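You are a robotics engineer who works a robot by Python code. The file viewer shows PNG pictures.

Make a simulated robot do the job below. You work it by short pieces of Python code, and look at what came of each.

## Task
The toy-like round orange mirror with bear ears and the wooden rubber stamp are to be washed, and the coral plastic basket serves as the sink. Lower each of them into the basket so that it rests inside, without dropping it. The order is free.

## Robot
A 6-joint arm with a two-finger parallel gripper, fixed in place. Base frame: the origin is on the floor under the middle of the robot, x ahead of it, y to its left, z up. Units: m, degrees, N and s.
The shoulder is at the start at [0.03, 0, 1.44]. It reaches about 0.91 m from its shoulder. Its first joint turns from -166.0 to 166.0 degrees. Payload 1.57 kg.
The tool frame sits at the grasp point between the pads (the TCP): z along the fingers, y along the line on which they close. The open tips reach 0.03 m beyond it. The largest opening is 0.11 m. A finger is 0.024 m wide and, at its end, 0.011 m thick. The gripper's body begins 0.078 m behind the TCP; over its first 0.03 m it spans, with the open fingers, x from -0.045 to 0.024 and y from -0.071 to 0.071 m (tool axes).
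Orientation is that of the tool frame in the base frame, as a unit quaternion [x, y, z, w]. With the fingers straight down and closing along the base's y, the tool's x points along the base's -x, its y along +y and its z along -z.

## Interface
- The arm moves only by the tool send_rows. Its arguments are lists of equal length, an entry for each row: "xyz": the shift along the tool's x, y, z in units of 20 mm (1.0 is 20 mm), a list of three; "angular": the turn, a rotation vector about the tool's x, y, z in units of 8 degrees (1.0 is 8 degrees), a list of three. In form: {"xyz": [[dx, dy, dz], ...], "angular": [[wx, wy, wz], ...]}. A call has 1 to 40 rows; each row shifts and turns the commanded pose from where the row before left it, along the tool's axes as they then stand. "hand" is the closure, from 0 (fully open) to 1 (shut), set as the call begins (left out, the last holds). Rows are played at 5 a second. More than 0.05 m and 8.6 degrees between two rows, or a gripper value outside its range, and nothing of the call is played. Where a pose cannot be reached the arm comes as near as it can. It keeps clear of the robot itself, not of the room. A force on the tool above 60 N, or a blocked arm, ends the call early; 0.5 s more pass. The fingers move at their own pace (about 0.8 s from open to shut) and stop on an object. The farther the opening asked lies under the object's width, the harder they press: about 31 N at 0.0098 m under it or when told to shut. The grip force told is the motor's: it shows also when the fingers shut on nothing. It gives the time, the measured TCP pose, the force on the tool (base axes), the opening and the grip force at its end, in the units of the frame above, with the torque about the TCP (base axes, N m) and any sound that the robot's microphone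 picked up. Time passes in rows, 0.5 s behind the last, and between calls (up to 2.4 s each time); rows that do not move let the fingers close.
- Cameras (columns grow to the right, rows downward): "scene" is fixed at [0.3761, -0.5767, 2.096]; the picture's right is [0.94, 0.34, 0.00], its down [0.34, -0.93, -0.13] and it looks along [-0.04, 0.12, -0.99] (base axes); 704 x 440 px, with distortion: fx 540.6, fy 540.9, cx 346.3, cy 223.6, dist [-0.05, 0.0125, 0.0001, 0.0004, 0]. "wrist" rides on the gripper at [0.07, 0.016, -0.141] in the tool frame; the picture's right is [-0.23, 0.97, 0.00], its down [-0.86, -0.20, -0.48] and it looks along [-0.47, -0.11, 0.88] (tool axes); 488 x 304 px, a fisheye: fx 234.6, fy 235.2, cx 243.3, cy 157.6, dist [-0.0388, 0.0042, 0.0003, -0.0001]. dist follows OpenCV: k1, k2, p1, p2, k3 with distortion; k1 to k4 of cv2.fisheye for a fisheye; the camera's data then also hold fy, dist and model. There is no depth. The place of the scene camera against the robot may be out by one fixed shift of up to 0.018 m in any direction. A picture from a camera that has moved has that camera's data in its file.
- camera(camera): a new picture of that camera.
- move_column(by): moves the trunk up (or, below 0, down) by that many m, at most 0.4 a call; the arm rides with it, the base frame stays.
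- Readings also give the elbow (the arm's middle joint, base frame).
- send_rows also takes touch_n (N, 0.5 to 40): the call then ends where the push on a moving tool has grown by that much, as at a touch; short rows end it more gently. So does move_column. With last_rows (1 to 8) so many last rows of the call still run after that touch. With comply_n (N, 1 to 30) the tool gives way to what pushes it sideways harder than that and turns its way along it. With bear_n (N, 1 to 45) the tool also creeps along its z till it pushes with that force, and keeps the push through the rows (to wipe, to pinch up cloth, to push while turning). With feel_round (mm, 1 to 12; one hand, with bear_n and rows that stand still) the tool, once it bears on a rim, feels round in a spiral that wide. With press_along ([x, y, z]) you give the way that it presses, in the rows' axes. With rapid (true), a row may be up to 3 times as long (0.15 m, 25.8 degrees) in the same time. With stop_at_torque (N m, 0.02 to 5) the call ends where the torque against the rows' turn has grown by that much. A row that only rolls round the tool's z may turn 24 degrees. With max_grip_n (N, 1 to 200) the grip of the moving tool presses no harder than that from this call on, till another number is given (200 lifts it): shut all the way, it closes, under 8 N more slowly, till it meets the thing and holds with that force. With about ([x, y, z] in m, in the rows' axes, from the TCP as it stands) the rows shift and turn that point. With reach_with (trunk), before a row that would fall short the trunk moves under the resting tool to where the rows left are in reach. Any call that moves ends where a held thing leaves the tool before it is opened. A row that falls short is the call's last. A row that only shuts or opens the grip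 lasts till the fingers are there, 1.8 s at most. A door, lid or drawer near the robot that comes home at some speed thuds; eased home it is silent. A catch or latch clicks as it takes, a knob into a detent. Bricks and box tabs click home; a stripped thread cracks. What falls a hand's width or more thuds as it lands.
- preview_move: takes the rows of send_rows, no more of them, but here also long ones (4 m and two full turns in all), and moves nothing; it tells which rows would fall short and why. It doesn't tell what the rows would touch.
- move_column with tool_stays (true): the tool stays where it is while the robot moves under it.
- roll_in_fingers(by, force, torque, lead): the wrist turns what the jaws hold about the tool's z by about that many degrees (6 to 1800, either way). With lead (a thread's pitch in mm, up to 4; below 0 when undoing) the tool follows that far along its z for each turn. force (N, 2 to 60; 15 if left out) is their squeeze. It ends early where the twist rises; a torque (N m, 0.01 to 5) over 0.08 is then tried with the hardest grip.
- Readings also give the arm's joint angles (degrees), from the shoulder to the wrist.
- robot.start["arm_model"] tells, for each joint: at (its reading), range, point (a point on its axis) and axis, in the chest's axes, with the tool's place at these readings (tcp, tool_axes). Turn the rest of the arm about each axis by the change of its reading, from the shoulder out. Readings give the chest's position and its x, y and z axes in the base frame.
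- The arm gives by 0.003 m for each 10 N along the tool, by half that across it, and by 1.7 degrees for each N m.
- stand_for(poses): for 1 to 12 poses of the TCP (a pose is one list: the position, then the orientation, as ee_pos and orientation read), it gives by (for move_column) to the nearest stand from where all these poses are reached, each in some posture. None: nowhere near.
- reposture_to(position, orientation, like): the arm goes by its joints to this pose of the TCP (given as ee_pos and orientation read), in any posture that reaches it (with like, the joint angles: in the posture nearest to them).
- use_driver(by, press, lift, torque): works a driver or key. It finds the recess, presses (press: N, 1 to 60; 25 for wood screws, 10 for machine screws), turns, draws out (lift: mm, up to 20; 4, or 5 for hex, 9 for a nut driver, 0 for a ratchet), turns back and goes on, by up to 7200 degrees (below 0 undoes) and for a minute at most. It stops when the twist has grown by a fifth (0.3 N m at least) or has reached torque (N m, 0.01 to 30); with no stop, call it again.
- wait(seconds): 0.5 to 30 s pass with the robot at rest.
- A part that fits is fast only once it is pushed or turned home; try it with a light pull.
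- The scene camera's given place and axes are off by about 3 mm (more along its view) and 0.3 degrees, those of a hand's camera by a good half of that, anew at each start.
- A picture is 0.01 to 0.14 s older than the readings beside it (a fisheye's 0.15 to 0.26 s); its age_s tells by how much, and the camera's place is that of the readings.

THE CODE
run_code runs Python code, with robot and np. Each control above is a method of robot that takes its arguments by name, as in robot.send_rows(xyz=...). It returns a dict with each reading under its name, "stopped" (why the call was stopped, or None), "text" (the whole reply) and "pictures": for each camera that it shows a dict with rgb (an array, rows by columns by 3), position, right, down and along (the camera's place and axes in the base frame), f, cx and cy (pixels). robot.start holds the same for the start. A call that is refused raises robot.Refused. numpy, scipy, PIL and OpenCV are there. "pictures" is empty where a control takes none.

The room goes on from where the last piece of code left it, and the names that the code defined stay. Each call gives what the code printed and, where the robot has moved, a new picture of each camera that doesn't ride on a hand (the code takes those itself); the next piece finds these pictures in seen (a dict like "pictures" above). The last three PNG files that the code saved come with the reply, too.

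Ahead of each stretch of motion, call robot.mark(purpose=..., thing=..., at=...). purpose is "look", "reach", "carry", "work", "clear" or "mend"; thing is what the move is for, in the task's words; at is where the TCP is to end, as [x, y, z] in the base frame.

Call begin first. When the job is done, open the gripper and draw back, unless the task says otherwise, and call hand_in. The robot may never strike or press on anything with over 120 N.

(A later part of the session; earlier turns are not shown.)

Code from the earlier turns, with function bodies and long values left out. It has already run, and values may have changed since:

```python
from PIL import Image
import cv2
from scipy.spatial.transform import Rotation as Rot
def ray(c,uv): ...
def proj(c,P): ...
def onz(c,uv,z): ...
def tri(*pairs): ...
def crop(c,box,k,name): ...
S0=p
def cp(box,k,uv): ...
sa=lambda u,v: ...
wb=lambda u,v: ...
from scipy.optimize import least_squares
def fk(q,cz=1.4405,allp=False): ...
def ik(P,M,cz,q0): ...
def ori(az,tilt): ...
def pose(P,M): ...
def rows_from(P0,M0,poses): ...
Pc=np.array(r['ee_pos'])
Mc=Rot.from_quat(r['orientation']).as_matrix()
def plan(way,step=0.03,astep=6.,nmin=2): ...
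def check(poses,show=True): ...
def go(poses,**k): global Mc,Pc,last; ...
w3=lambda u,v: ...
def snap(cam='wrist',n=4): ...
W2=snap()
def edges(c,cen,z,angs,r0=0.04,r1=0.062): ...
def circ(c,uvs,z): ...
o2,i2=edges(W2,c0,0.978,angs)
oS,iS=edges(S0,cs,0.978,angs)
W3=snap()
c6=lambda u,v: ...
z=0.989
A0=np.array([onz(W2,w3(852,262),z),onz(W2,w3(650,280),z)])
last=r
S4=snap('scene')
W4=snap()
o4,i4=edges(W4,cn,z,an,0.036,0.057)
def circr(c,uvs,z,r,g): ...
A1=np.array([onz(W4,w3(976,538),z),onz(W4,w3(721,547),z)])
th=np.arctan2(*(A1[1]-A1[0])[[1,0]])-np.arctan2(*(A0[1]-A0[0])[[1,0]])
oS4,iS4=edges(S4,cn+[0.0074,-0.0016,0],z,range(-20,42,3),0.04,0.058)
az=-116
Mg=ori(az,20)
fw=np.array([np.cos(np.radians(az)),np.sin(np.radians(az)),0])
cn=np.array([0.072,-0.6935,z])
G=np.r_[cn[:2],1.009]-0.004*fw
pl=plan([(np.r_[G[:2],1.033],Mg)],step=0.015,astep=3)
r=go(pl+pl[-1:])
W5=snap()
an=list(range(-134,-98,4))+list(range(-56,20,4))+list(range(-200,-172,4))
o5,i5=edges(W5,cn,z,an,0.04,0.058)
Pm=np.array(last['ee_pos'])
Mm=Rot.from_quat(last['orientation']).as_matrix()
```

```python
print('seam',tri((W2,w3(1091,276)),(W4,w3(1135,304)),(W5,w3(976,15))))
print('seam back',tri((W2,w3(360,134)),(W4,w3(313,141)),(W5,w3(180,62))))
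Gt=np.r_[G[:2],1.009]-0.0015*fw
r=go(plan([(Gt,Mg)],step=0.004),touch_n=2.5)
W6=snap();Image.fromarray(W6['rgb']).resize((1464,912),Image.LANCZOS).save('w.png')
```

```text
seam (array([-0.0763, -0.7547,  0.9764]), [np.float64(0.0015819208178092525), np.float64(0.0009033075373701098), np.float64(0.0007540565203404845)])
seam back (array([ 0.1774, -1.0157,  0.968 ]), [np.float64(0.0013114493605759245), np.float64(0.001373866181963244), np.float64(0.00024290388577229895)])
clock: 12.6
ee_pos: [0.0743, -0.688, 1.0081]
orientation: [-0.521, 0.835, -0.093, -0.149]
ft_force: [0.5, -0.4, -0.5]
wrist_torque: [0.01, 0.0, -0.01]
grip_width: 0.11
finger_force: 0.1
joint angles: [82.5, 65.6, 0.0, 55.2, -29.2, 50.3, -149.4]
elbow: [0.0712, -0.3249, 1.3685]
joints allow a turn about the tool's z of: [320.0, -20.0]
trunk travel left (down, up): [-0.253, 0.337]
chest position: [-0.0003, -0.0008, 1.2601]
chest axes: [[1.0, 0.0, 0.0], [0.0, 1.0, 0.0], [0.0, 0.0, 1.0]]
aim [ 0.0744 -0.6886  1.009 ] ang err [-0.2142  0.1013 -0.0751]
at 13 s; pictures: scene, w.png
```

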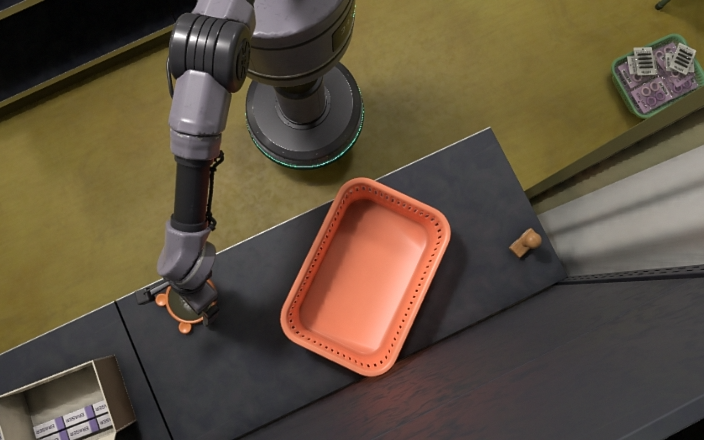

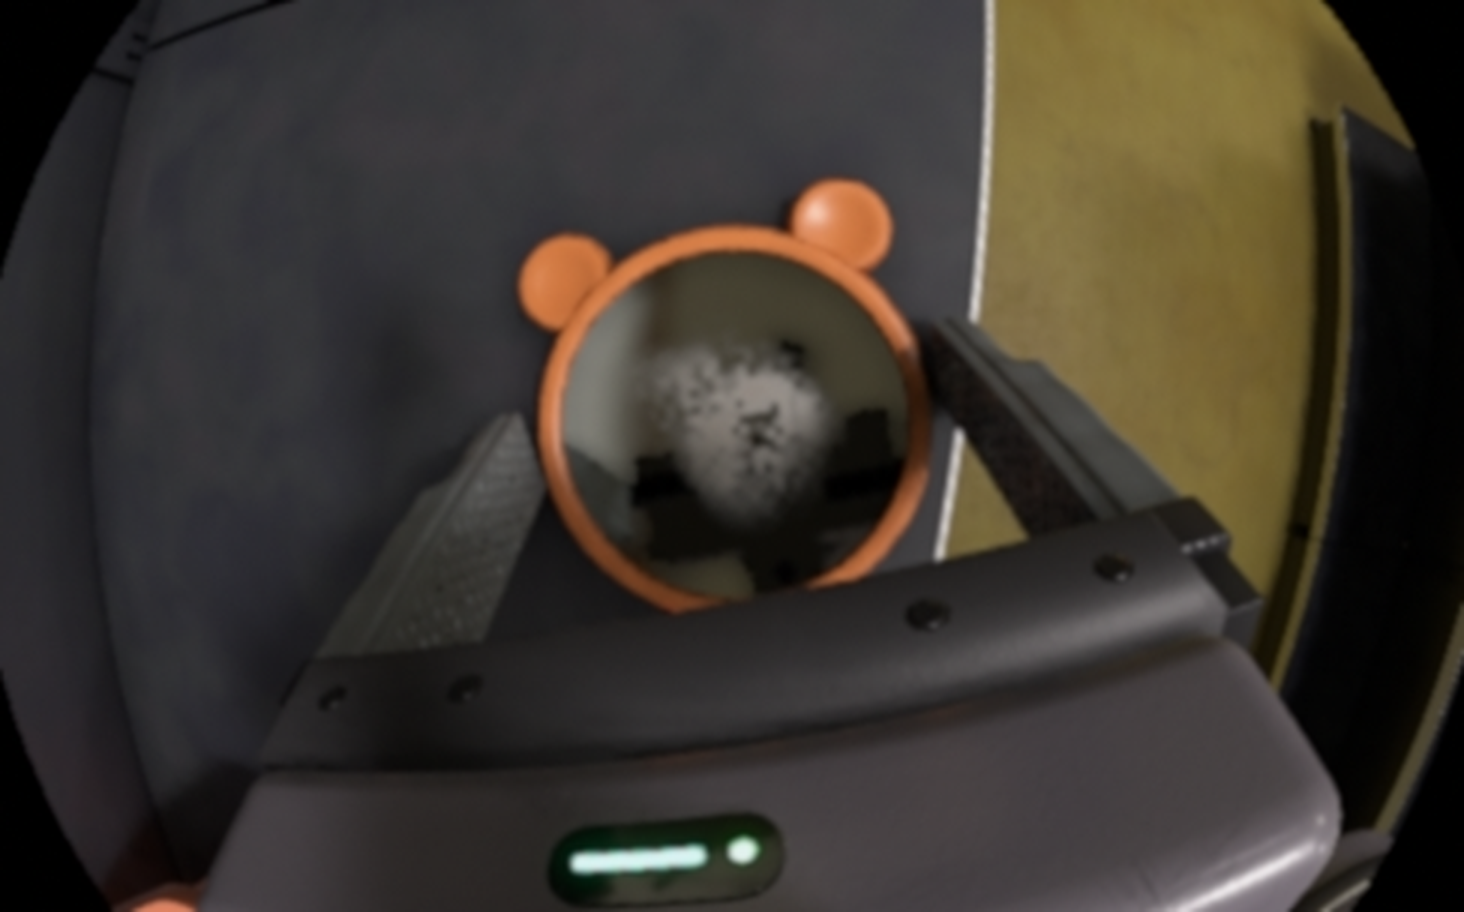

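```python
o6,i6=edges(W6,cn,z,an,0.04,0.056)
Pm=np.array(last['ee_pos']);Mm=Rot.from_quat(last['orientation']).as_matrix()
for zz in (0.977,0.981,0.985,0.989,0.993):
    c=circ(W6,o6,zz);d=np.r_[c[0][:2],zz]-Pm;print(zz,'W6',c[0],circ(W6,i6,zz)[0],'W5',circ(W5,o5,zz)[0],circ(W5,i5,zz)[0],'W2',circ(W2,o2,zz)[0][2].round(4),circ(W2,i2,zz)[0][2].round(4),'fwd',(d@fw).round(4),'lat',(d@Mm[:,1]).round(4))
for uv,sy in[((519,414),-1),((547,485),-1),((932,325),1),((941,402),1)]:
    o,d=ray(W6,w3(*uv));o=Mm.T@(o-Pm);d=Mm.T@d;print(o+d*(0.055*sy-o[1])/d[1])
```

```text
0.977 W6 [ 0.0748 -0.6925  0.055 ] [ 0.0744 -0.6926  0.0486] W5 [ 0.0735 -0.692   0.0554] [ 0.0732 -0.6919  0.049 ] W2 0.0549 0.0483 fwd 0.0038 lat -0.0024
0.981 W6 [ 0.0743 -0.6926  0.0538] [ 0.0739 -0.6927  0.0475] W5 [ 0.0731 -0.6921  0.0544] [ 0.0728 -0.692   0.0481] W2 0.054 0.0475 fwd 0.0041 lat -0.002
0.985 W6 [ 0.0739 -0.6927  0.0527] [ 0.0735 -0.6927  0.0465] W5 [ 0.0727 -0.6922  0.0533] [ 0.0724 -0.6922  0.0472] W2 0.0531 0.0468 fwd 0.0044 lat -0.0017
0.989 W6 [ 0.0734 -0.6928  0.0515] [ 0.073  -0.6928  0.0455] W5 [ 0.0722 -0.6923  0.0523] [ 0.0719 -0.6923  0.0462] W2 0.0522 0.046 fwd 0.0047 lat -0.0013
0.993 W6 [ 0.0729 -0.6928  0.0503] [ 0.0726 -0.6929  0.0444] W5 [ 0.0718 -0.6924  0.0512] [ 0.0715 -0.6924  0.0453] W2 0.0514 0.0452 fwd 0.005 lat -0.0009
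[ 0.014  -0.055   0.0219]
[-0.0081 -0.055   0.0222]
[0.0111 0.055  0.0286]
[-0.0112  0.055   0.029 ]
at 13 s; pictures: none, as the robot has not moved
```

```python
r=go([(Pc,Mc)]*2,hand=1,max_grip_n=22)
W7=snap();Image.fromarray(W7['rgb']).resize((1464,912),Image.LANCZOS).save('w.png')
S7=snap('scene')
im=S7['rgb'].astype(int);m=((im[...,0]-im[...,1]>45)&(im[...,0]>120)).astype('uint8')
cs_,_=cv2.findContours(m,cv2.RETR_EXTERNAL,cv2.CHAIN_APPROX_NONE);rim=cv2.convexHull(max(cs_,key=cv2.contourArea)).reshape(-1,2)
off=np.array([-0.0074,0.0016,0]);tiles=[]
for Wx in (W2,W5,W6):
    t=cv2.resize(Wx['rgb'],None,fx=6,fy=6,interpolation=cv2.INTER_CUBIC)
    for zz,col in((1.03,(255,255,255)),(1.06,(0,255,0)),(1.09,(0,128,255)),(1.12,(255,255,0))):
        P=np.array([onz(S7,uv,zz) for uv in rim])+off
        cv2.polylines(t,[((proj(Wx,P)+.5)*6).astype(np.int32)],True,col,1)
        if Wx is W2: print(zz,cv2.minAreaRect((P[:,:2]*1000).astype('float32')))
    tiles.append(t[1500:,0:800])
Image.fromarray(np.vstack(tiles)).save('a.png')
```

```text
clock: 13.9
ee_pos: [0.0743, -0.6884, 1.0099]
orientation: [-0.521, 0.835, -0.094, -0.148]
ft_force: [0.3, -0.9, 0.0]
mean force: [0.22, 0.04, -0.03]
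wrist_torque: [-0.01, 0.03, 0.0]
grip_width: 0.1054
finger_force: 18.7
joint angles: [82.4, 65.6, 0.0, 55.3, -29.3, 50.2, -149.3]
elbow: [0.0712, -0.3249, 1.3685]
joints allow a turn about the tool's z of: [320.0, -20.0]
trunk travel left (down, up): [-0.253, 0.337]
chest position: [-0.0003, -0.0008, 1.2601]
chest axes: [[1.0, 0.0, 0.0], [0.0, 1.0, 0.0], [0.0, 0.0, 1.0]]
aim [ 0.0744 -0.6886  1.009 ] ang err [-0.2501 -0.0542 -0.0477]
1.03 ((392.26470947265625, -528.3789672851562), (356.7696228027344, 243.56109619140625), 84.79969787597656)
1.06 ((391.6015625, -529.69384765625), (346.7292175292969, 236.70664978027344), 84.79965209960938)
1.09 ((390.9383544921875, -531.0086669921875), (336.6887512207031, 229.85218811035156), 84.79965209960938)
1.12 ((390.27520751953125, -532.3236083984375), (326.6483459472656, 222.997802734375), 84.7996826171875)
at 14 s; pictures: scene, w.png, a.png
```

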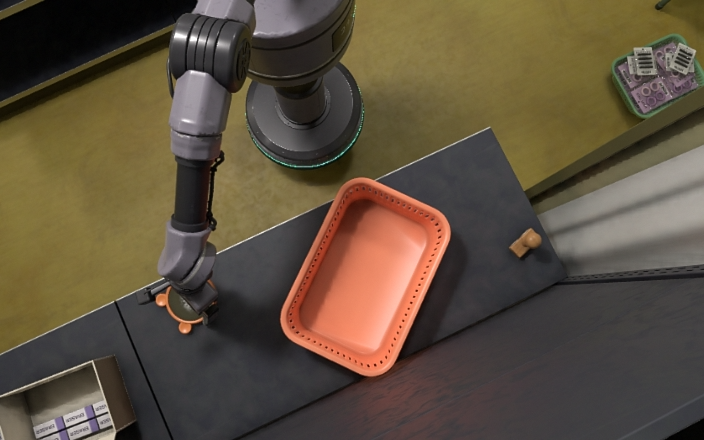

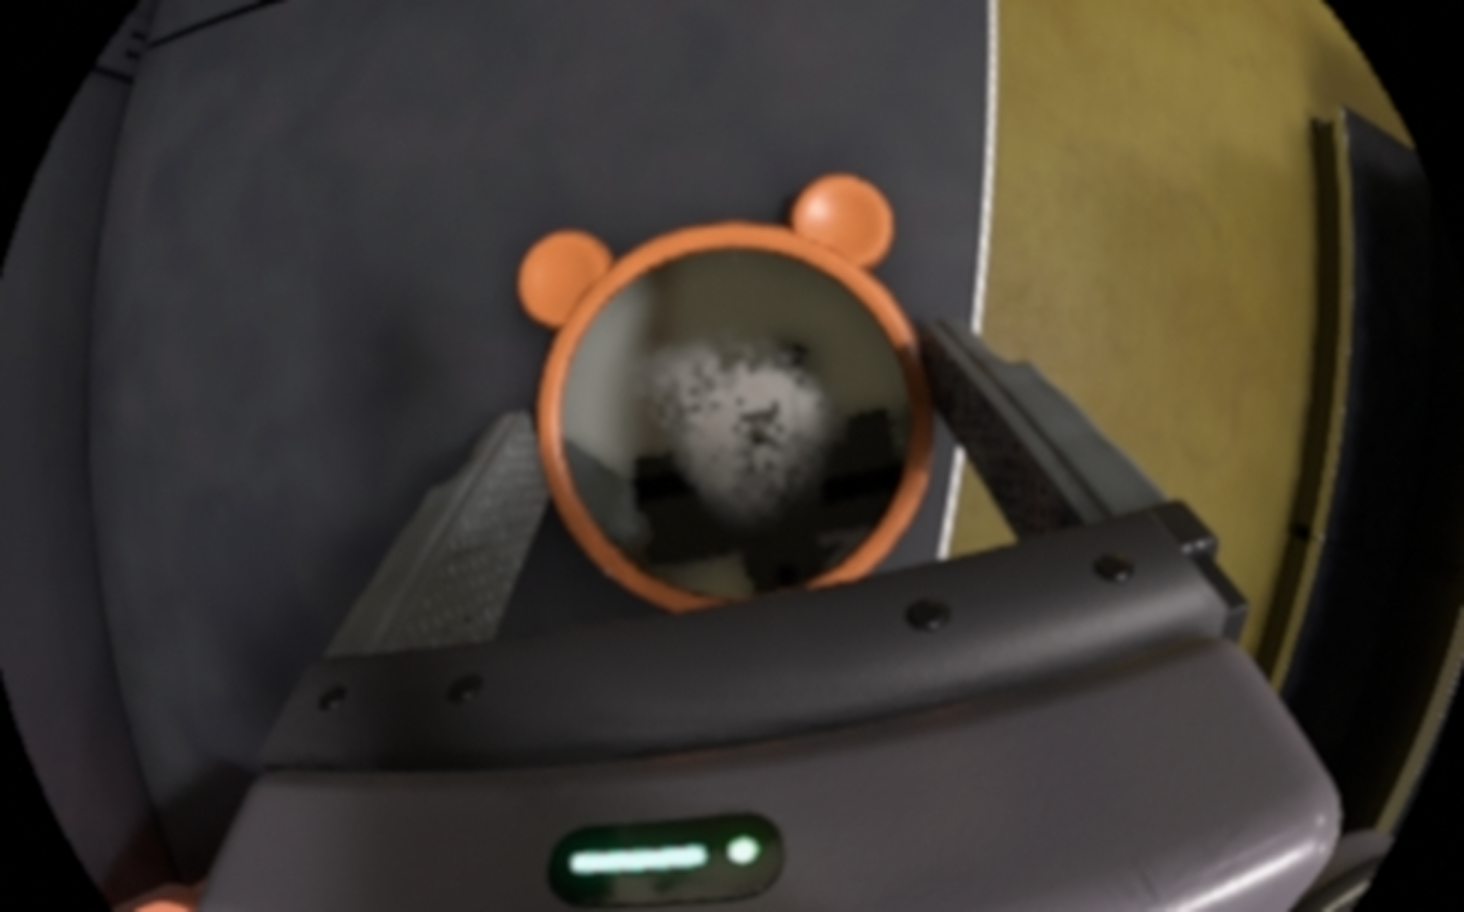

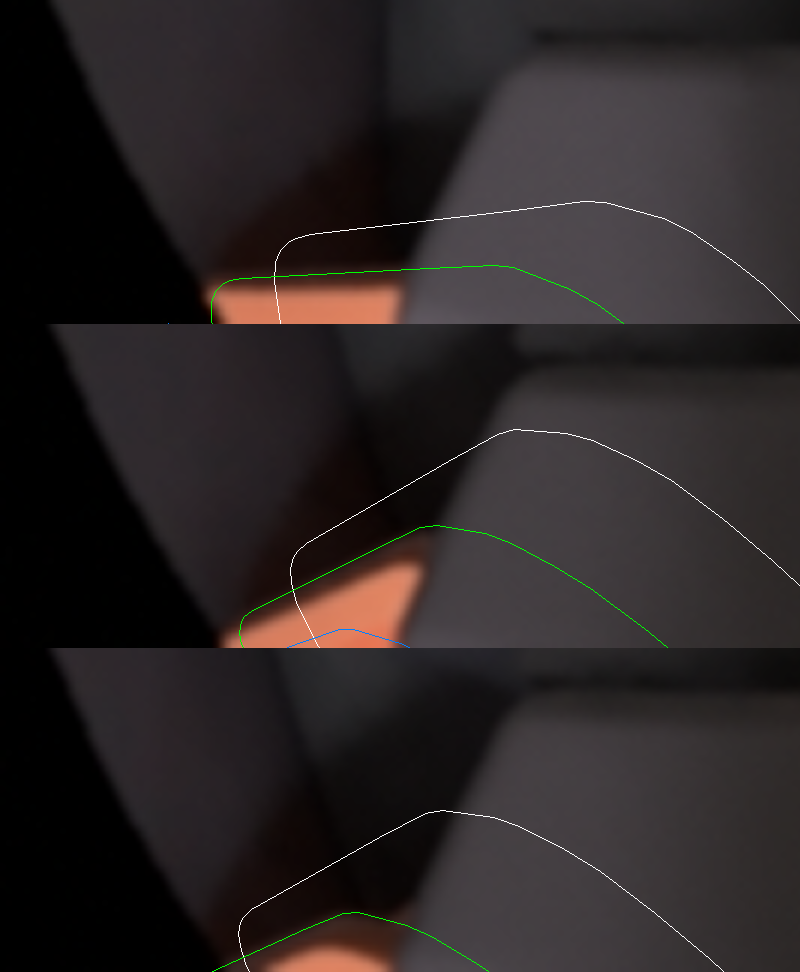

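```python
BC=np.array([0.391,-0.530,0]);baz=-95.2;bf=np.array([np.cos(np.radians(baz)),np.sin(np.radians(baz)),0])
Mp=ori(baz,20);Pp=BC+bf*0.036+[0,0,1.012];zg=Pc[2]
robot.mark(purpose='carry',thing='orange mirror with bear ears',at=Pp.tolist())
r=go(plan([(Pc+[0.002,0,0.03],Mg)],step=0.008))
W8=snap();Image.fromarray(np.hstack([W7['rgb'][30:230,130:360],W8['rgb'][30:230,130:360]])).resize((1380,600),Image.LANCZOS).save('w.png')
pl=plan([([0.11,-0.67,1.125],ori(-114,20)),([0.2,-0.635,1.155],ori(-108,20)),([0.35,-0.58,1.155],ori(-97,20)),(np.r_[Pp[:2],1.125],Mp)],step=0.022);check(pl)
```

```text
clock: 15.2
ee_pos: [0.0762, -0.6887, 1.0395]
orientation: [-0.521, 0.835, -0.094, -0.148]
ft_force: [0.2, -0.4, -0.3]
wrist_torque: [0.03, 0.02, 0.0]
grip_width: 0.1054
finger_force: 18.4
joint angles: [82.3, 62.8, 0.0, 55.5, -29.5, 53.3, -151.1]
elbow: [0.0731, -0.3188, 1.3851]
joints allow a turn about the tool's z of: [320.0, -20.0]
trunk travel left (down, up): [-0.253, 0.337]
chest position: [-0.0003, -0.0008, 1.2601]
chest axes: [[1.0, 0.0, 0.0], [0.0, 1.0, 0.0], [0.0, 0.0, 1.0]]
aim [ 0.0764 -0.6886  1.039 ] ang err [-0.2501 -0.0542 -0.0477]
23 rows every row is in reach
[ 0.0772 -0.6877  1.0467] [  82.   62.    0.   55.  -30.   55. -152.] 0.0
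[ 0.0797 -0.6858  1.0617] [  82.   60.    0.   56.  -30.   56. -153.] 0.0
[ 0.0853 -0.6824  1.0826] [  82.   58.    0.   57.  -30.   58. -154.] 0.0
[ 0.0928 -0.6785  1.1008] [  81.   56.    0.   57.  -30.   59. -154.] 0.0
[ 0.1016 -0.6741  1.1155] [  80.   55.    0.   58.  -31.   61. -155.] 0.0
[ 0.1112 -0.6694  1.126 ] [  79.   53.    0.   58.  -31.   62. -155.] 0.0
[ 0.124  -0.6638  1.1346] [  78.   52.    0.   60.  -31.   62. -155.] 0.0
[ 0.1407 -0.6572  1.1423] [  76.   51.    0.   61.  -31.   62. -155.] 0.0
[ 0.1595 -0.6501  1.1487] [  75.   49.    0.   61.  -31.   63. -154.] 0.0
[ 0.1791 -0.6428  1.1531] [  73.   49.    0.   62.  -32.   63. -153.] 0.0
[ 0.1979 -0.6358  1.155 ] [  71.   48.    0.   62.  -32.   63. -153.] 0.0
[ 0.2158 -0.6291  1.155 ] [  69.   48.    0.   63.  -32.   63. -152.] 0.0
[ 0.2343 -0.6222  1.155 ] [  67.   48.    0.   63.  -32.   63. -152.] 0.0
[ 0.2531 -0.6153  1.155 ] [  66.   48.    0.   63.  -32.   63. -151.] 0.0
[ 0.272  -0.6084  1.155 ] [  64.   48.    0.   63.  -33.   64. -151.] 0.0
[ 0.2908 -0.6016  1.155 ] [  62.   48.    0.   62.  -33.   64. -150.] 0.0
[ 0.3091 -0.595   1.155 ] [  60.   49.    0.   62.  -33.   64. -150.] 0.0
[ 0.3268 -0.5885  1.155 ] [  59.   49.    0.   61.  -33.   65. -150.] 0.0
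[ 0.3436 -0.5824  1.155 ] [  57.   50.    0.   60.  -33.   66. -150.] 0.0
[ 0.3593 -0.5765  1.1524] [  56.   50.    0.   59.  -34.   66. -150.] 0.0
[ 0.3739 -0.5711  1.1403] [  54.   52.    0.   58.  -34.   65. -149.] 0.0
[ 0.3832 -0.5676  1.13  ] [  53.   53.    0.   58.  -34.   64. -148.] 0.0
[ 0.3877 -0.5659  1.125 ] [  53.   53.    0.   58.  -34.   64. -147.] 0.0
at 15 s; pictures: scene, w.png
```

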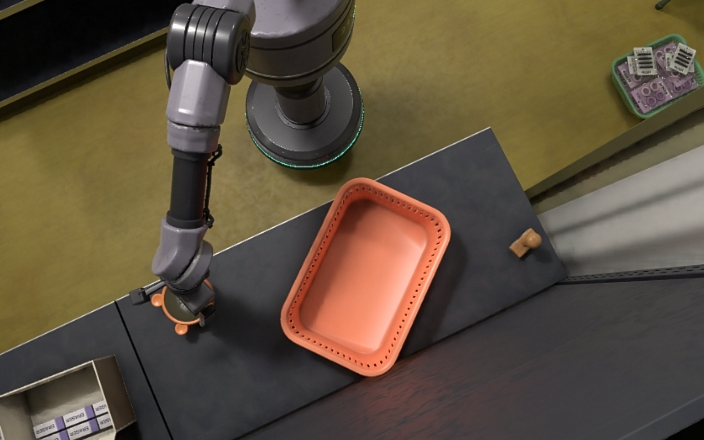

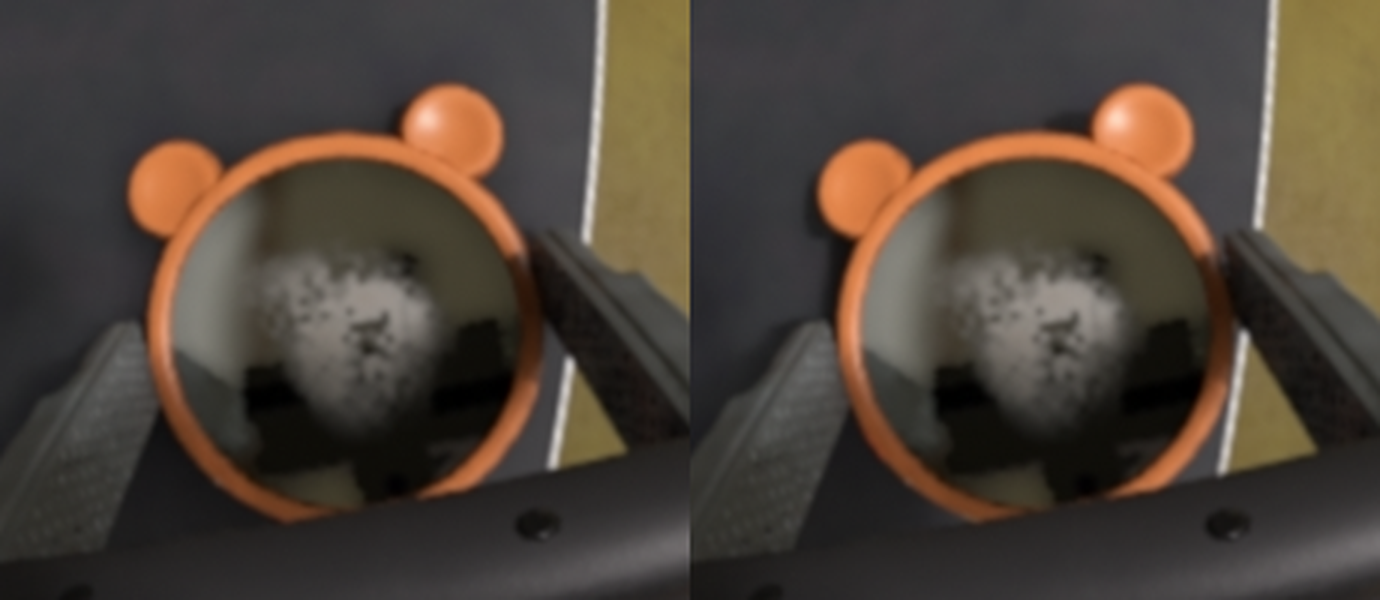

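```python
r=go(pl)
W9=snap();S9=snap('scene')
t=cv2.resize(W9['rgb'],None,fx=3,fy=3,interpolation=cv2.INTER_CUBIC)
P=np.array([onz(S7,uv,1.068) for uv in rim])+off
P=np.vstack([np.linspace(a,b,8) for a,b in zip(P,np.roll(P,-1,0))]);RIM=P
cv2.polylines(t,[((proj(W9,P)+.5)*3).astype(np.int32)],True,(0,255,0),1)
aa=np.linspace(0,2*np.pi,40);C=np.c_[Pp[0]+.066*np.cos(aa),Pp[1]-.004+.066*np.sin(aa),np.full(40,.98)]
cv2.polylines(t,[((proj(W9,C)+.5)*3).astype(np.int32)],True,(0,0,255),1)
Image.fromarray(t).save('w.png')
```

```text
clock: 20.2
ee_pos: [0.3883, -0.5665, 1.1237]
orientation: [-0.665, 0.727, -0.115, -0.129]
ft_force: [0.3, 0.4, 0.4]
wrist_torque: [0.06, 0.0, 0.02]
grip_width: 0.1054
finger_force: 18.4
joint angles: [52.9, 53.6, 0.0, 57.7, -33.9, 64.3, -147.3]
elbow: [0.2101, -0.2351, 1.4331]
joints allow a turn about the tool's z of: [320.0, -20.0]
trunk travel left (down, up): [-0.253, 0.337]
chest position: [-0.0002, -0.0009, 1.2601]
chest axes: [[1.0, 0.0, -0.0001], [0.0, 1.0, 0.0001], [0.0001, -0.0001, 1.0]]
aim [ 0.3877 -0.5659  1.125 ] ang err [0.1264 0.2392 0.0554]
at 20 s; pictures: scene, w.png
```

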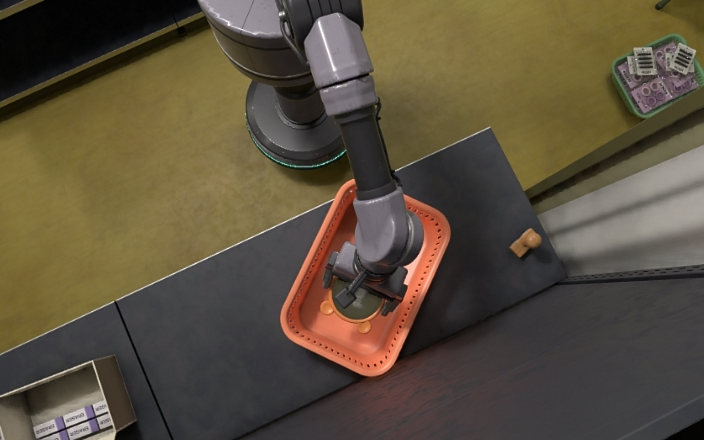

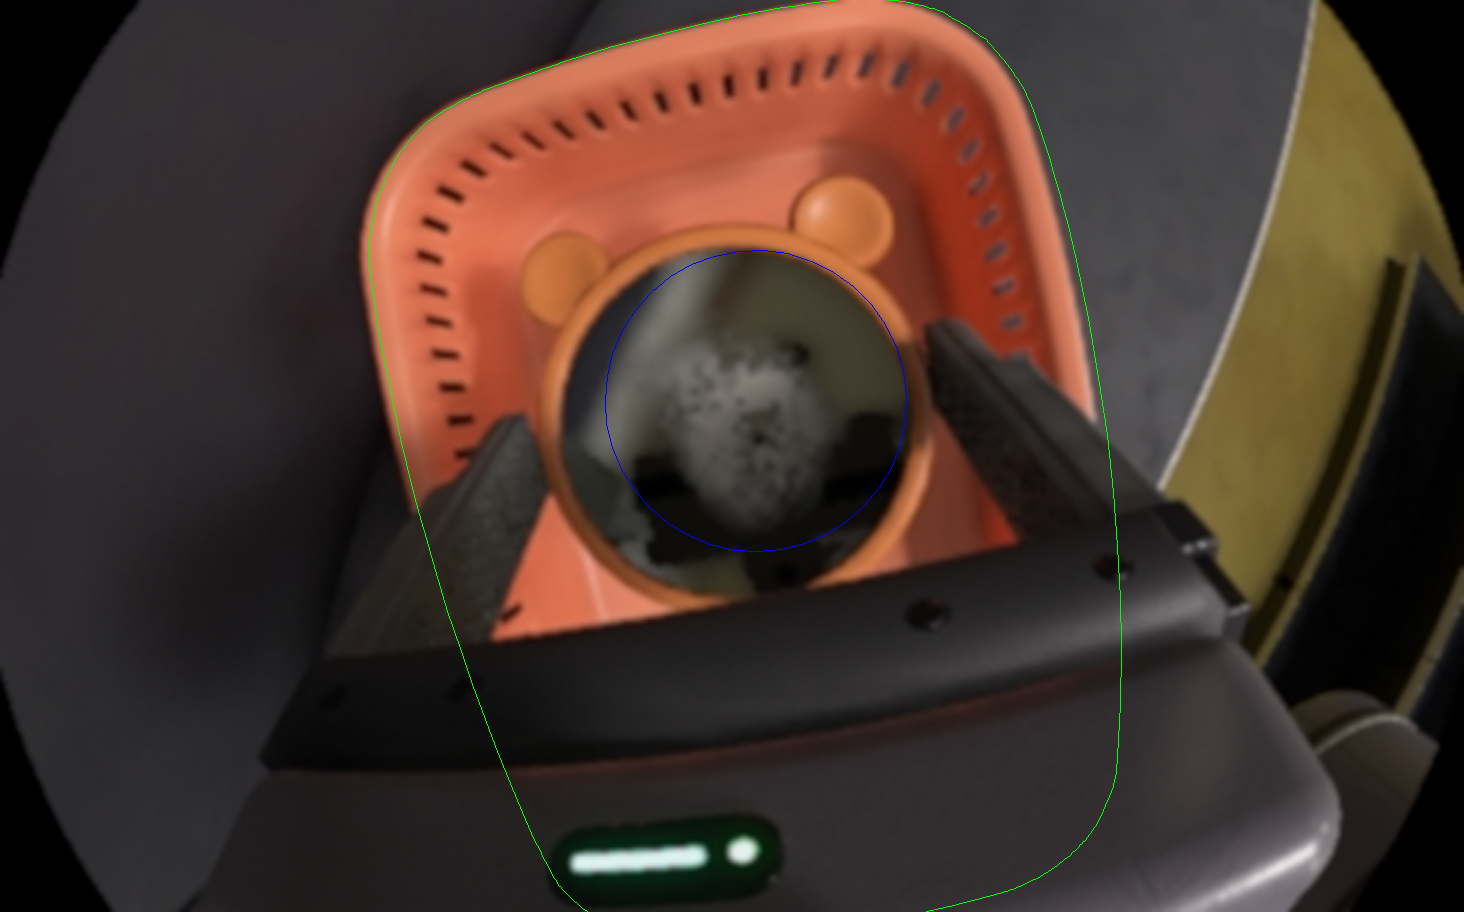

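```python
Pp[0]+=0.0025;BC[0]+=0.003
r=go(plan([(np.r_[Pp[:2],1.034],Mp)],step=0.014))
if not r['stopped']:
    r=go(plan([(np.r_[Pp[:2],1.002],Mp)],step=0.0025),touch_n=2.0)
W10=snap();Image.fromarray(W10['rgb']).resize((1464,912),Image.LANCZOS).save('w.png')
```

```text
clock: 22.1
ee_pos: [0.3903, -0.5653, 1.0333]
orientation: [-0.665, 0.726, -0.116, -0.128]
ft_force: [0.0, -0.1, -1.4]
wrist_torque: [0.01, -0.01, 0.01]
grip_width: 0.1054
finger_force: 18.8
joint angles: [52.6, 61.0, 0.0, 60.1, -33.0, 53.2, -139.8]
elbow: [0.2205, -0.2533, 1.3944]
joints allow a turn about the tool's z of: [310.0, -30.0]
trunk travel left (down, up): [-0.253, 0.337]
chest position: [-0.0003, -0.0009, 1.2601]
chest axes: [[1.0, 0.0, 0.0], [0.0, 1.0, 0.0001], [0.0, -0.0001, 1.0]]
aim [ 0.3902 -0.5659  1.034 ] ang err [0.1059 0.0946 0.1597]
clock: 25.0
ee_pos: [0.3897, -0.5643, 1.0137]
orientation: [-0.665, 0.726, -0.117, -0.129]
ft_force: [1.0, 0.7, 0.8]
wrist_torque: [-0.03, -0.06, 0.01]
grip_width: 0.1054
finger_force: 18.4
joint angles: [52.7, 62.9, 0.0, 60.3, -33.0, 50.8, -138.2]
elbow: [0.2247, -0.254, 1.3856]
joints allow a turn about the tool's z of: [310.0, -30.0]
trunk travel left (down, up): [-0.253, 0.337]
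chest position: [-0.0004, -0.0007, 1.2601]
chest axes: [[1.0, 0.0, 0.0001], [0.0, 1.0, -0.0001], [-0.0001, 0.0001, 1.0]]
stopped in row 12: the force on the tool changed by as much as was asked; the commanded pose now lies on the row's line, as far along as the tool got
aim [ 0.3902 -0.5659  1.002 ] ang err [-0.0536  0.1018  0.161 ]
at 25 s; pictures: scene, w.png
```

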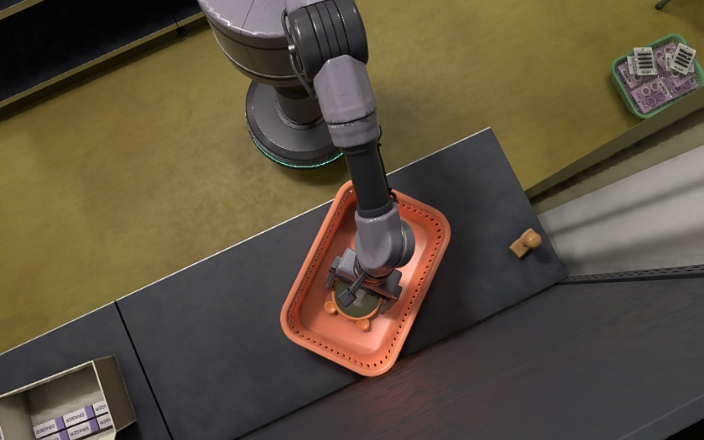

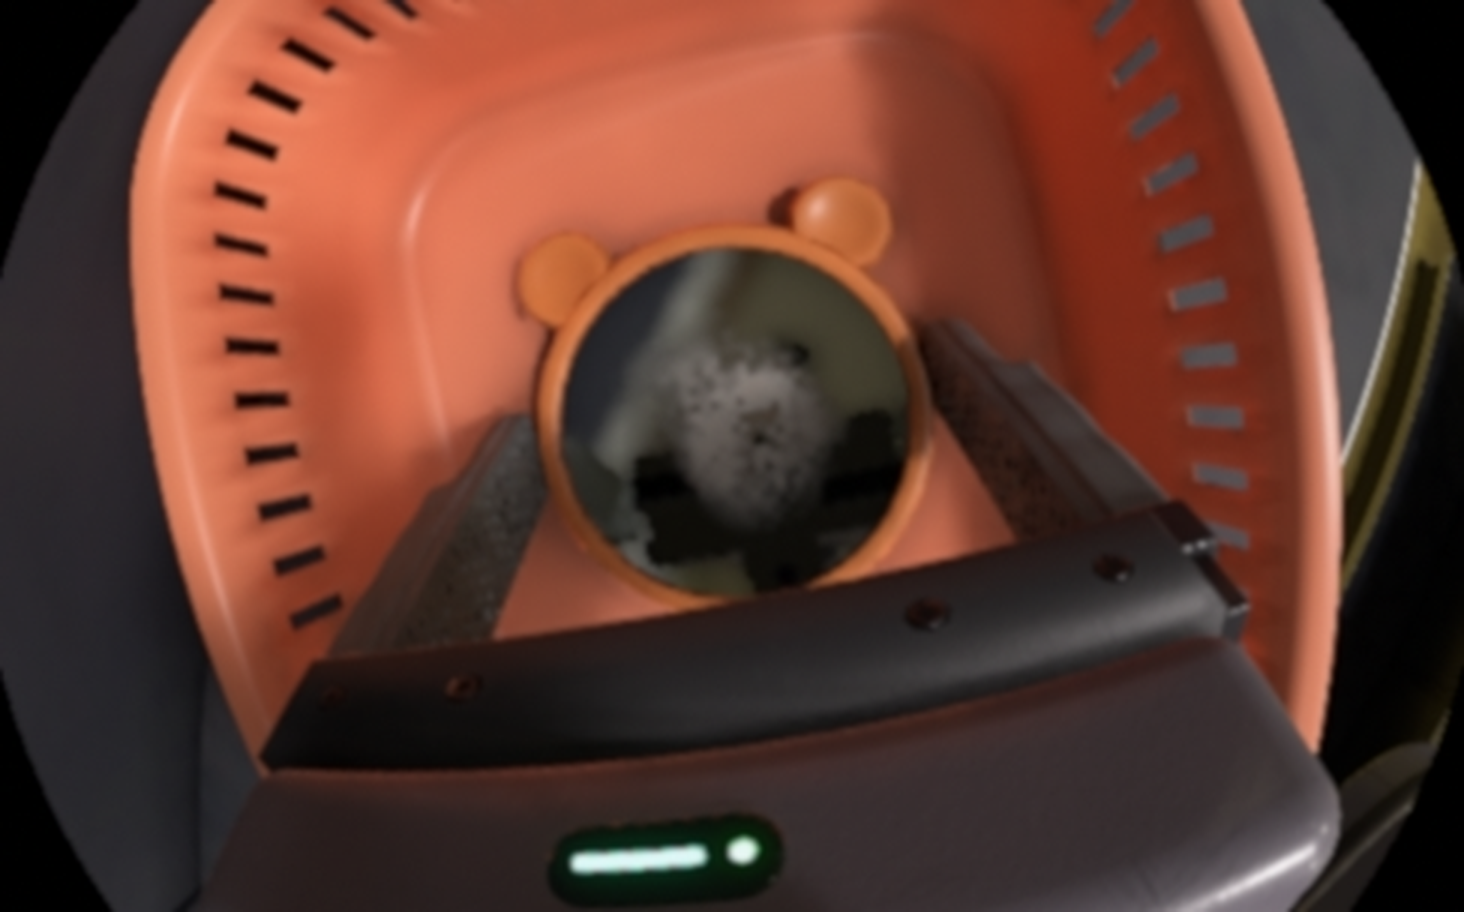

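```python
Pup=np.r_[Pc[:2],1.12]
robot.mark(purpose='clear',thing='orange mirror with bear ears',at=Pup.tolist())
r=go([(Pc,Mc)]*2,hand=0)
r=go(plan([(Pc+[0,0,0.02],Mc)],step=0.006)[:-1]+[(Pc+[0,0,h],Mc) for h in(0.027,0.04,0.057,0.076,0.093)]+[(Pup,Mc)])
W11=snap();Image.fromarray(W11['rgb']).resize((976,608),Image.LANCZOS).save('w.png')
S11=snap('scene');crop(S11,(490,210,570,290),10,'c.png')
sc=lambda u,v:cp((490,210),10,(u,v))
for zz in(0.995,):print([onz(S11,sc(*uv),zz) for uv in[(195,375),(297,478),(412,180)]])
for zz in(1.03,1.04,1.05):print(onz(S11,sc(437,305),zz))
for az in(-45,-50):
  for t in (22,25,28):
    M=ori(az,t);P=np.array([0.683,-0.354,1.042])-M[:,2]*0.008
    print(az,t,ik(P,M,1.26,last['joint angles'])[0].round(0),ik(P+[-.03,0,.13],M,1.26,last['joint angles'])[0].round(0))
```

```text
clock: 26.0
ee_pos: [0.3897, -0.5643, 1.0136]
orientation: [-0.665, 0.726, -0.117, -0.129]
ft_force: [0.5, 0.6, -0.2]
mean force: [0.06, -0.04, 0.01]
wrist_torque: [-0.02, 0.04, 0.01]
grip_width: 0.1102
finger_force: 0.0
joint angles: [52.7, 62.8, 0.0, 60.3, -33.0, 50.8, -138.1]
elbow: [0.223, -0.2545, 1.3852]
joints allow a turn about the tool's z of: [310.0, -30.0]
trunk travel left (down, up): [-0.253, 0.337]
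chest position: [-0.0003, -0.0008, 1.2601]
chest axes: [[1.0, 0.0, 0.0], [0.0, 1.0, 0.0], [0.0, 0.0, 1.0]]
aim [ 0.3897 -0.5643  1.0137] ang err [0. 0. 0.]
clock: 28.4
ee_pos: [0.3904, -0.5652, 1.122]
orientation: [-0.665, 0.726, -0.118, -0.129]
ft_force: [0.6, 0.3, 0.5]
wrist_torque: [-0.04, -0.02, -0.01]
grip_width: 0.1102
finger_force: 0.0
joint angles: [52.6, 53.9, 0.0, 58.0, -33.8, 63.6, -146.7]
elbow: [0.2091, -0.2384, 1.4322]
joints allow a turn about the tool's z of: [320.0, -20.0]
trunk travel left (down, up): [-0.253, 0.337]
chest position: [-0.0004, -0.0007, 1.2602]
chest axes: [[1.0, 0.0, 0.0001], [0.0, 1.0, -0.0001], [-0.0001, 0.0001, 1.0]]
aim [ 0.3897 -0.5643  1.12  ] ang err [-0.0832 -0.0762  0.0148]
[array([ 0.6578, -0.3755,  0.995 ]), array([ 0.6841, -0.3884,  0.995 ]), array([ 0.6878, -0.3217,  0.995 ])]
[ 0.6902 -0.352   1.03  ]
[ 0.6873 -0.3541  1.04  ]
[ 0.6843 -0.3562  1.05  ]
-45 22 [  26.   73.    0.   33.  -26.   63. -174.] [  27.   57.    0.   42.  -27.   71. -180.]
-45 25 [  26.   69.    0.   42.  -25.   53. -169.] [  27.   54.    0.   49.  -26.   63. -175.]
-45 28 [  25.   66.    0.   49.  -26.   45. -163.] [  27.   51.    0.   55.  -26.   55. -170.]
-50 22 [  25.   74.    0.   30.  -29.   66. -169.] [  27.   58.    0.   40.  -30.   73. -174.]
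-50 25 [  25.   70.    0.   40.  -29.   56. -163.] [  26.   55.    0.   47.  -30.   65. -169.]
-50 28 [  25.   67.    0.   47.  -30.   48. -157.] [  26.   52.    0.   54.  -30.   58. -164.]
at 28 s; pictures: scene, w.png, c.png
```

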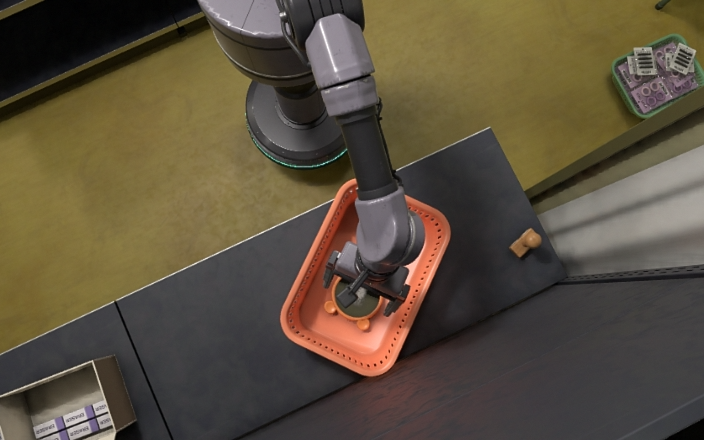

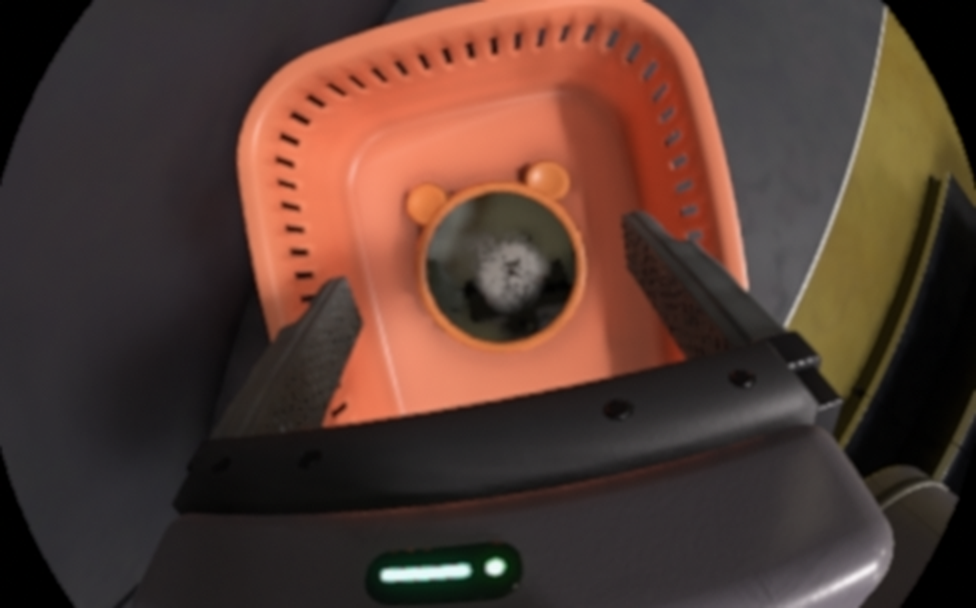

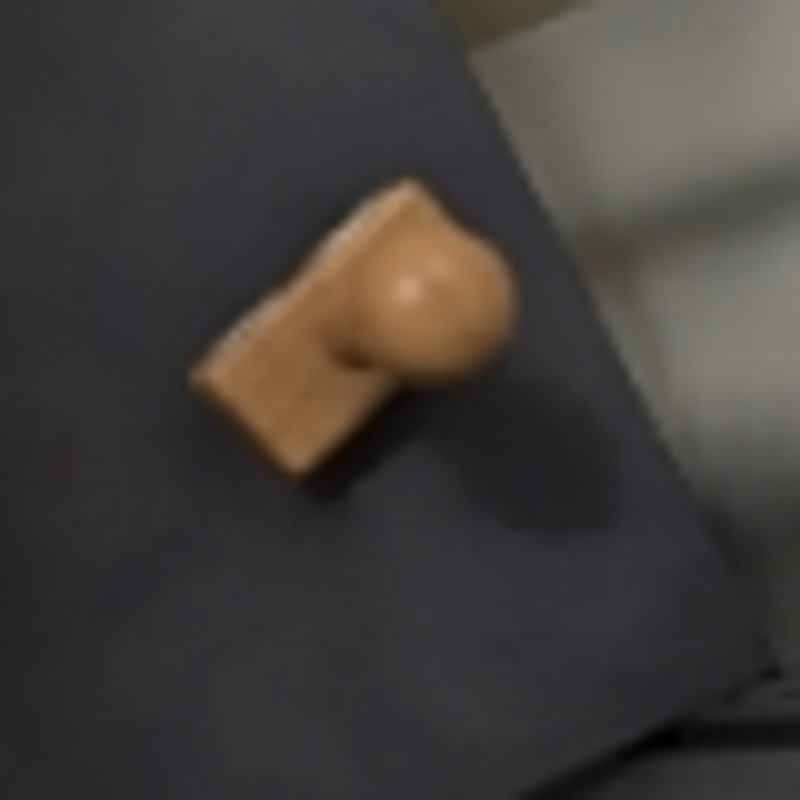

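```python
Ms=ori(-50,30);K=np.array([0.682,-0.354,1.044])
robot.mark(purpose='reach',thing='wooden rubber stamp',at=(K-Ms[:,2]*0.008).tolist())
Ppre=K-Ms[:,2]*0.075
pl=plan([([0.5,-0.45,1.14],ori(-74,25)),([0.6,-0.345,1.135],ori(-56,29)),(Ppre,Ms)],step=0.028);check(pl,False)
x,a=rows_from(Pc,Mc,pl);assert 'every row' in robot.preview_move(xyz=x,angular=a)['text']
r=go(pl+pl[-1:],hand=0.3)
W12=snap();S12=snap('scene');Image.fromarray(W12['rgb']).resize((1464,912),Image.LANCZOS).save('w.png')
print((proj(W12,K)+.5)*3)
```

```text
16 rows every row is in reach
clock: 32.1
ee_pos: [0.6587, -0.327, 1.1093]
orientation: [0.875, -0.41, 0.235, 0.109]
ft_force: [0.0, -0.5, 0.0]
wrist_torque: [0.04, -0.03, 0.04]
grip_width: 0.0771
finger_force: 0.1
joint angles: [23.0, 54.2, 0.0, 62.9, -33.1, 43.8, -149.8]
elbow: [0.3068, -0.1178, 1.435]
joints allow a turn about the tool's z of: [320.0, -20.0]
trunk travel left (down, up): [-0.253, 0.337]
chest position: [-0.0005, -0.0008, 1.2602]
chest axes: [[1.0, 0.0, 0.0002], [0.0, 1.0, 0.0], [-0.0002, 0.0, 1.0]]
aim [ 0.6579 -0.3253  1.109 ] ang err [ 0.0607 -0.0948 -0.183 ]
[[730.9939 355.4124]]
at 32 s; pictures: scene, w.png
```

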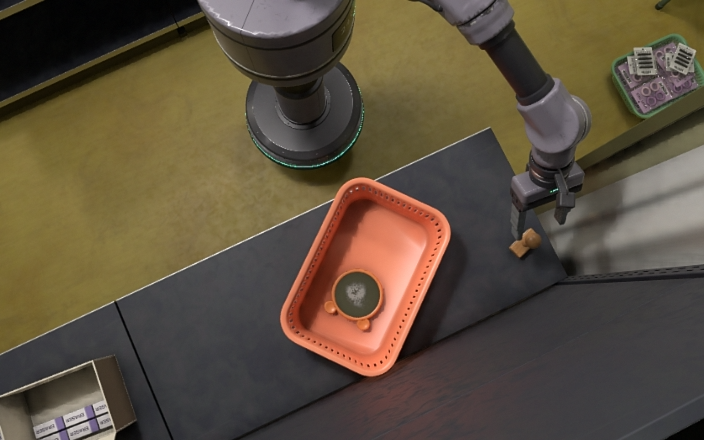

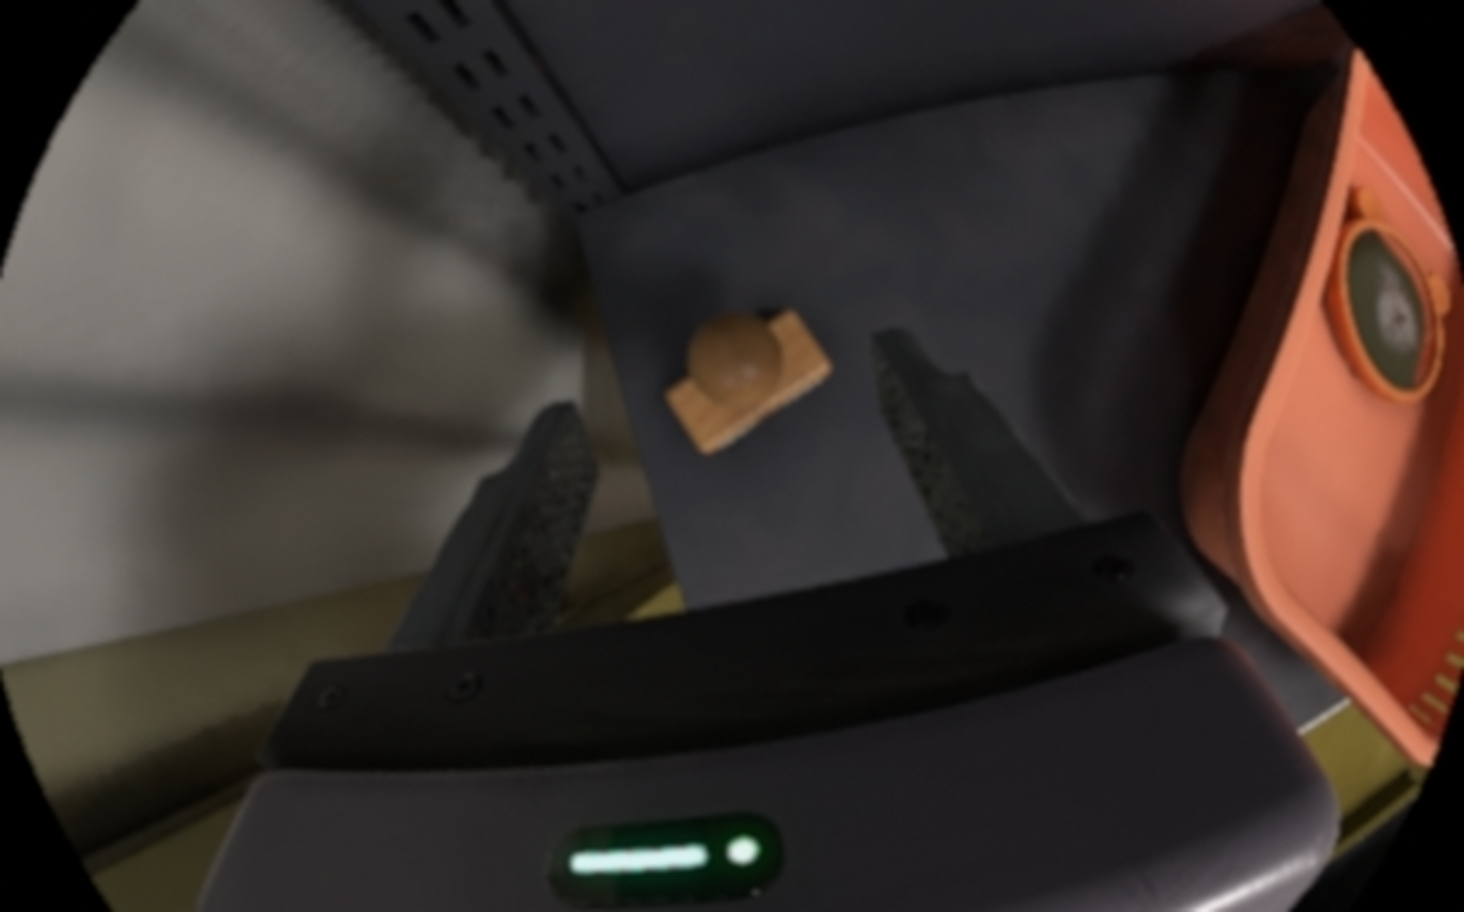

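```python
Sx=dict(S11);Sx['position']=S11['position']+[-0.005,0.0016,0]
k=tri((Sx,sc(437,305)),(W12,w3(735,359)));print(k)
for a,b in[((195,375),(833,369)),((297,478),(792,309)),((412,180),(705,455))]:print(tri((Sx,sc(*a)),(W12,w3(*b))))
dS=np.arccos(ray(S11,sc(357,305))[1]@ray(S11,sc(518,305))[1]);dS2=np.arccos(ray(S11,sc(437,226))[1]@ray(S11,sc(437,385))[1]);dW=np.arccos(ray(W12,w3(689,359))[1]@ray(W12,w3(782,359))[1])
D=dS2*np.linalg.norm(K-S11['position']);o,d=ray(W12,w3(735,359));print('dia',D,dS*np.linalg.norm(K-S11['position']),o+d*D/dW)
K=onz(W12,w3(735,359),float(np.clip(k[0][2],1.036,1.05)));print(K)
Gs=K-Ms[:,2]*0.006
robot.mark(purpose='reach',thing='wooden rubber stamp',at=Gs.tolist())
pl=plan([(Gs,Ms)],step=0.012);check(pl,False)
r=go(pl+pl[-1:])
W13=snap();Image.fromarray(W13['rgb']).resize((1464,912),Image.LANCZOS).save('w.png');print((proj(W13,K)+.5)*3)
```

```text
(array([ 0.6803, -0.3535,  1.0454]), [np.float64(0.0003386736885496566), np.float64(0.00033867368854957706)])
(array([ 0.6534, -0.3734,  0.9923]), [np.float64(1.1448735717795298e-05), np.float64(1.1448735717803224e-05)])
(array([ 0.6787, -0.3869,  0.9957]), [np.float64(0.0001706040032429262), np.float64(0.00017060400324305503)])
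(array([ 0.6819, -0.3202,  0.9965]), [np.float64(0.000494880961050403), np.float64(0.0004948809610504963)])
dia 0.031192179133102377 0.030189450948612872 [ 0.6819 -0.3545  1.0353]
[ 0.68   -0.3534  1.0454]
7 rows every row is in reach
clock: 33.8
ee_pos: [0.6789, -0.3519, 1.0509]
orientation: [0.875, -0.41, 0.235, 0.109]
ft_force: [-0.7, -0.1, -0.9]
wrist_torque: [0.0, -0.04, -0.03]
grip_width: 0.0771
finger_force: 0.1
joint angles: [24.4, 65.4, 0.0, 51.1, -31.9, 43.9, -152.1]
elbow: [0.3284, -0.1331, 1.3683]
joints allow a turn about the tool's z of: [320.0, -20.0]
trunk travel left (down, up): [-0.253, 0.337]
chest position: [-0.0002, -0.0008, 1.2601]
chest axes: [[1.0, 0.0, -0.0001], [0.0, 1.0, 0.0], [0.0001, 0.0, 1.0]]
aim [ 0.6781 -0.3511  1.0506] ang err [ 0.0607 -0.0948 -0.183 ]
[[727.8482 448.8198]]
at 34 s; pictures: scene, w.png
```

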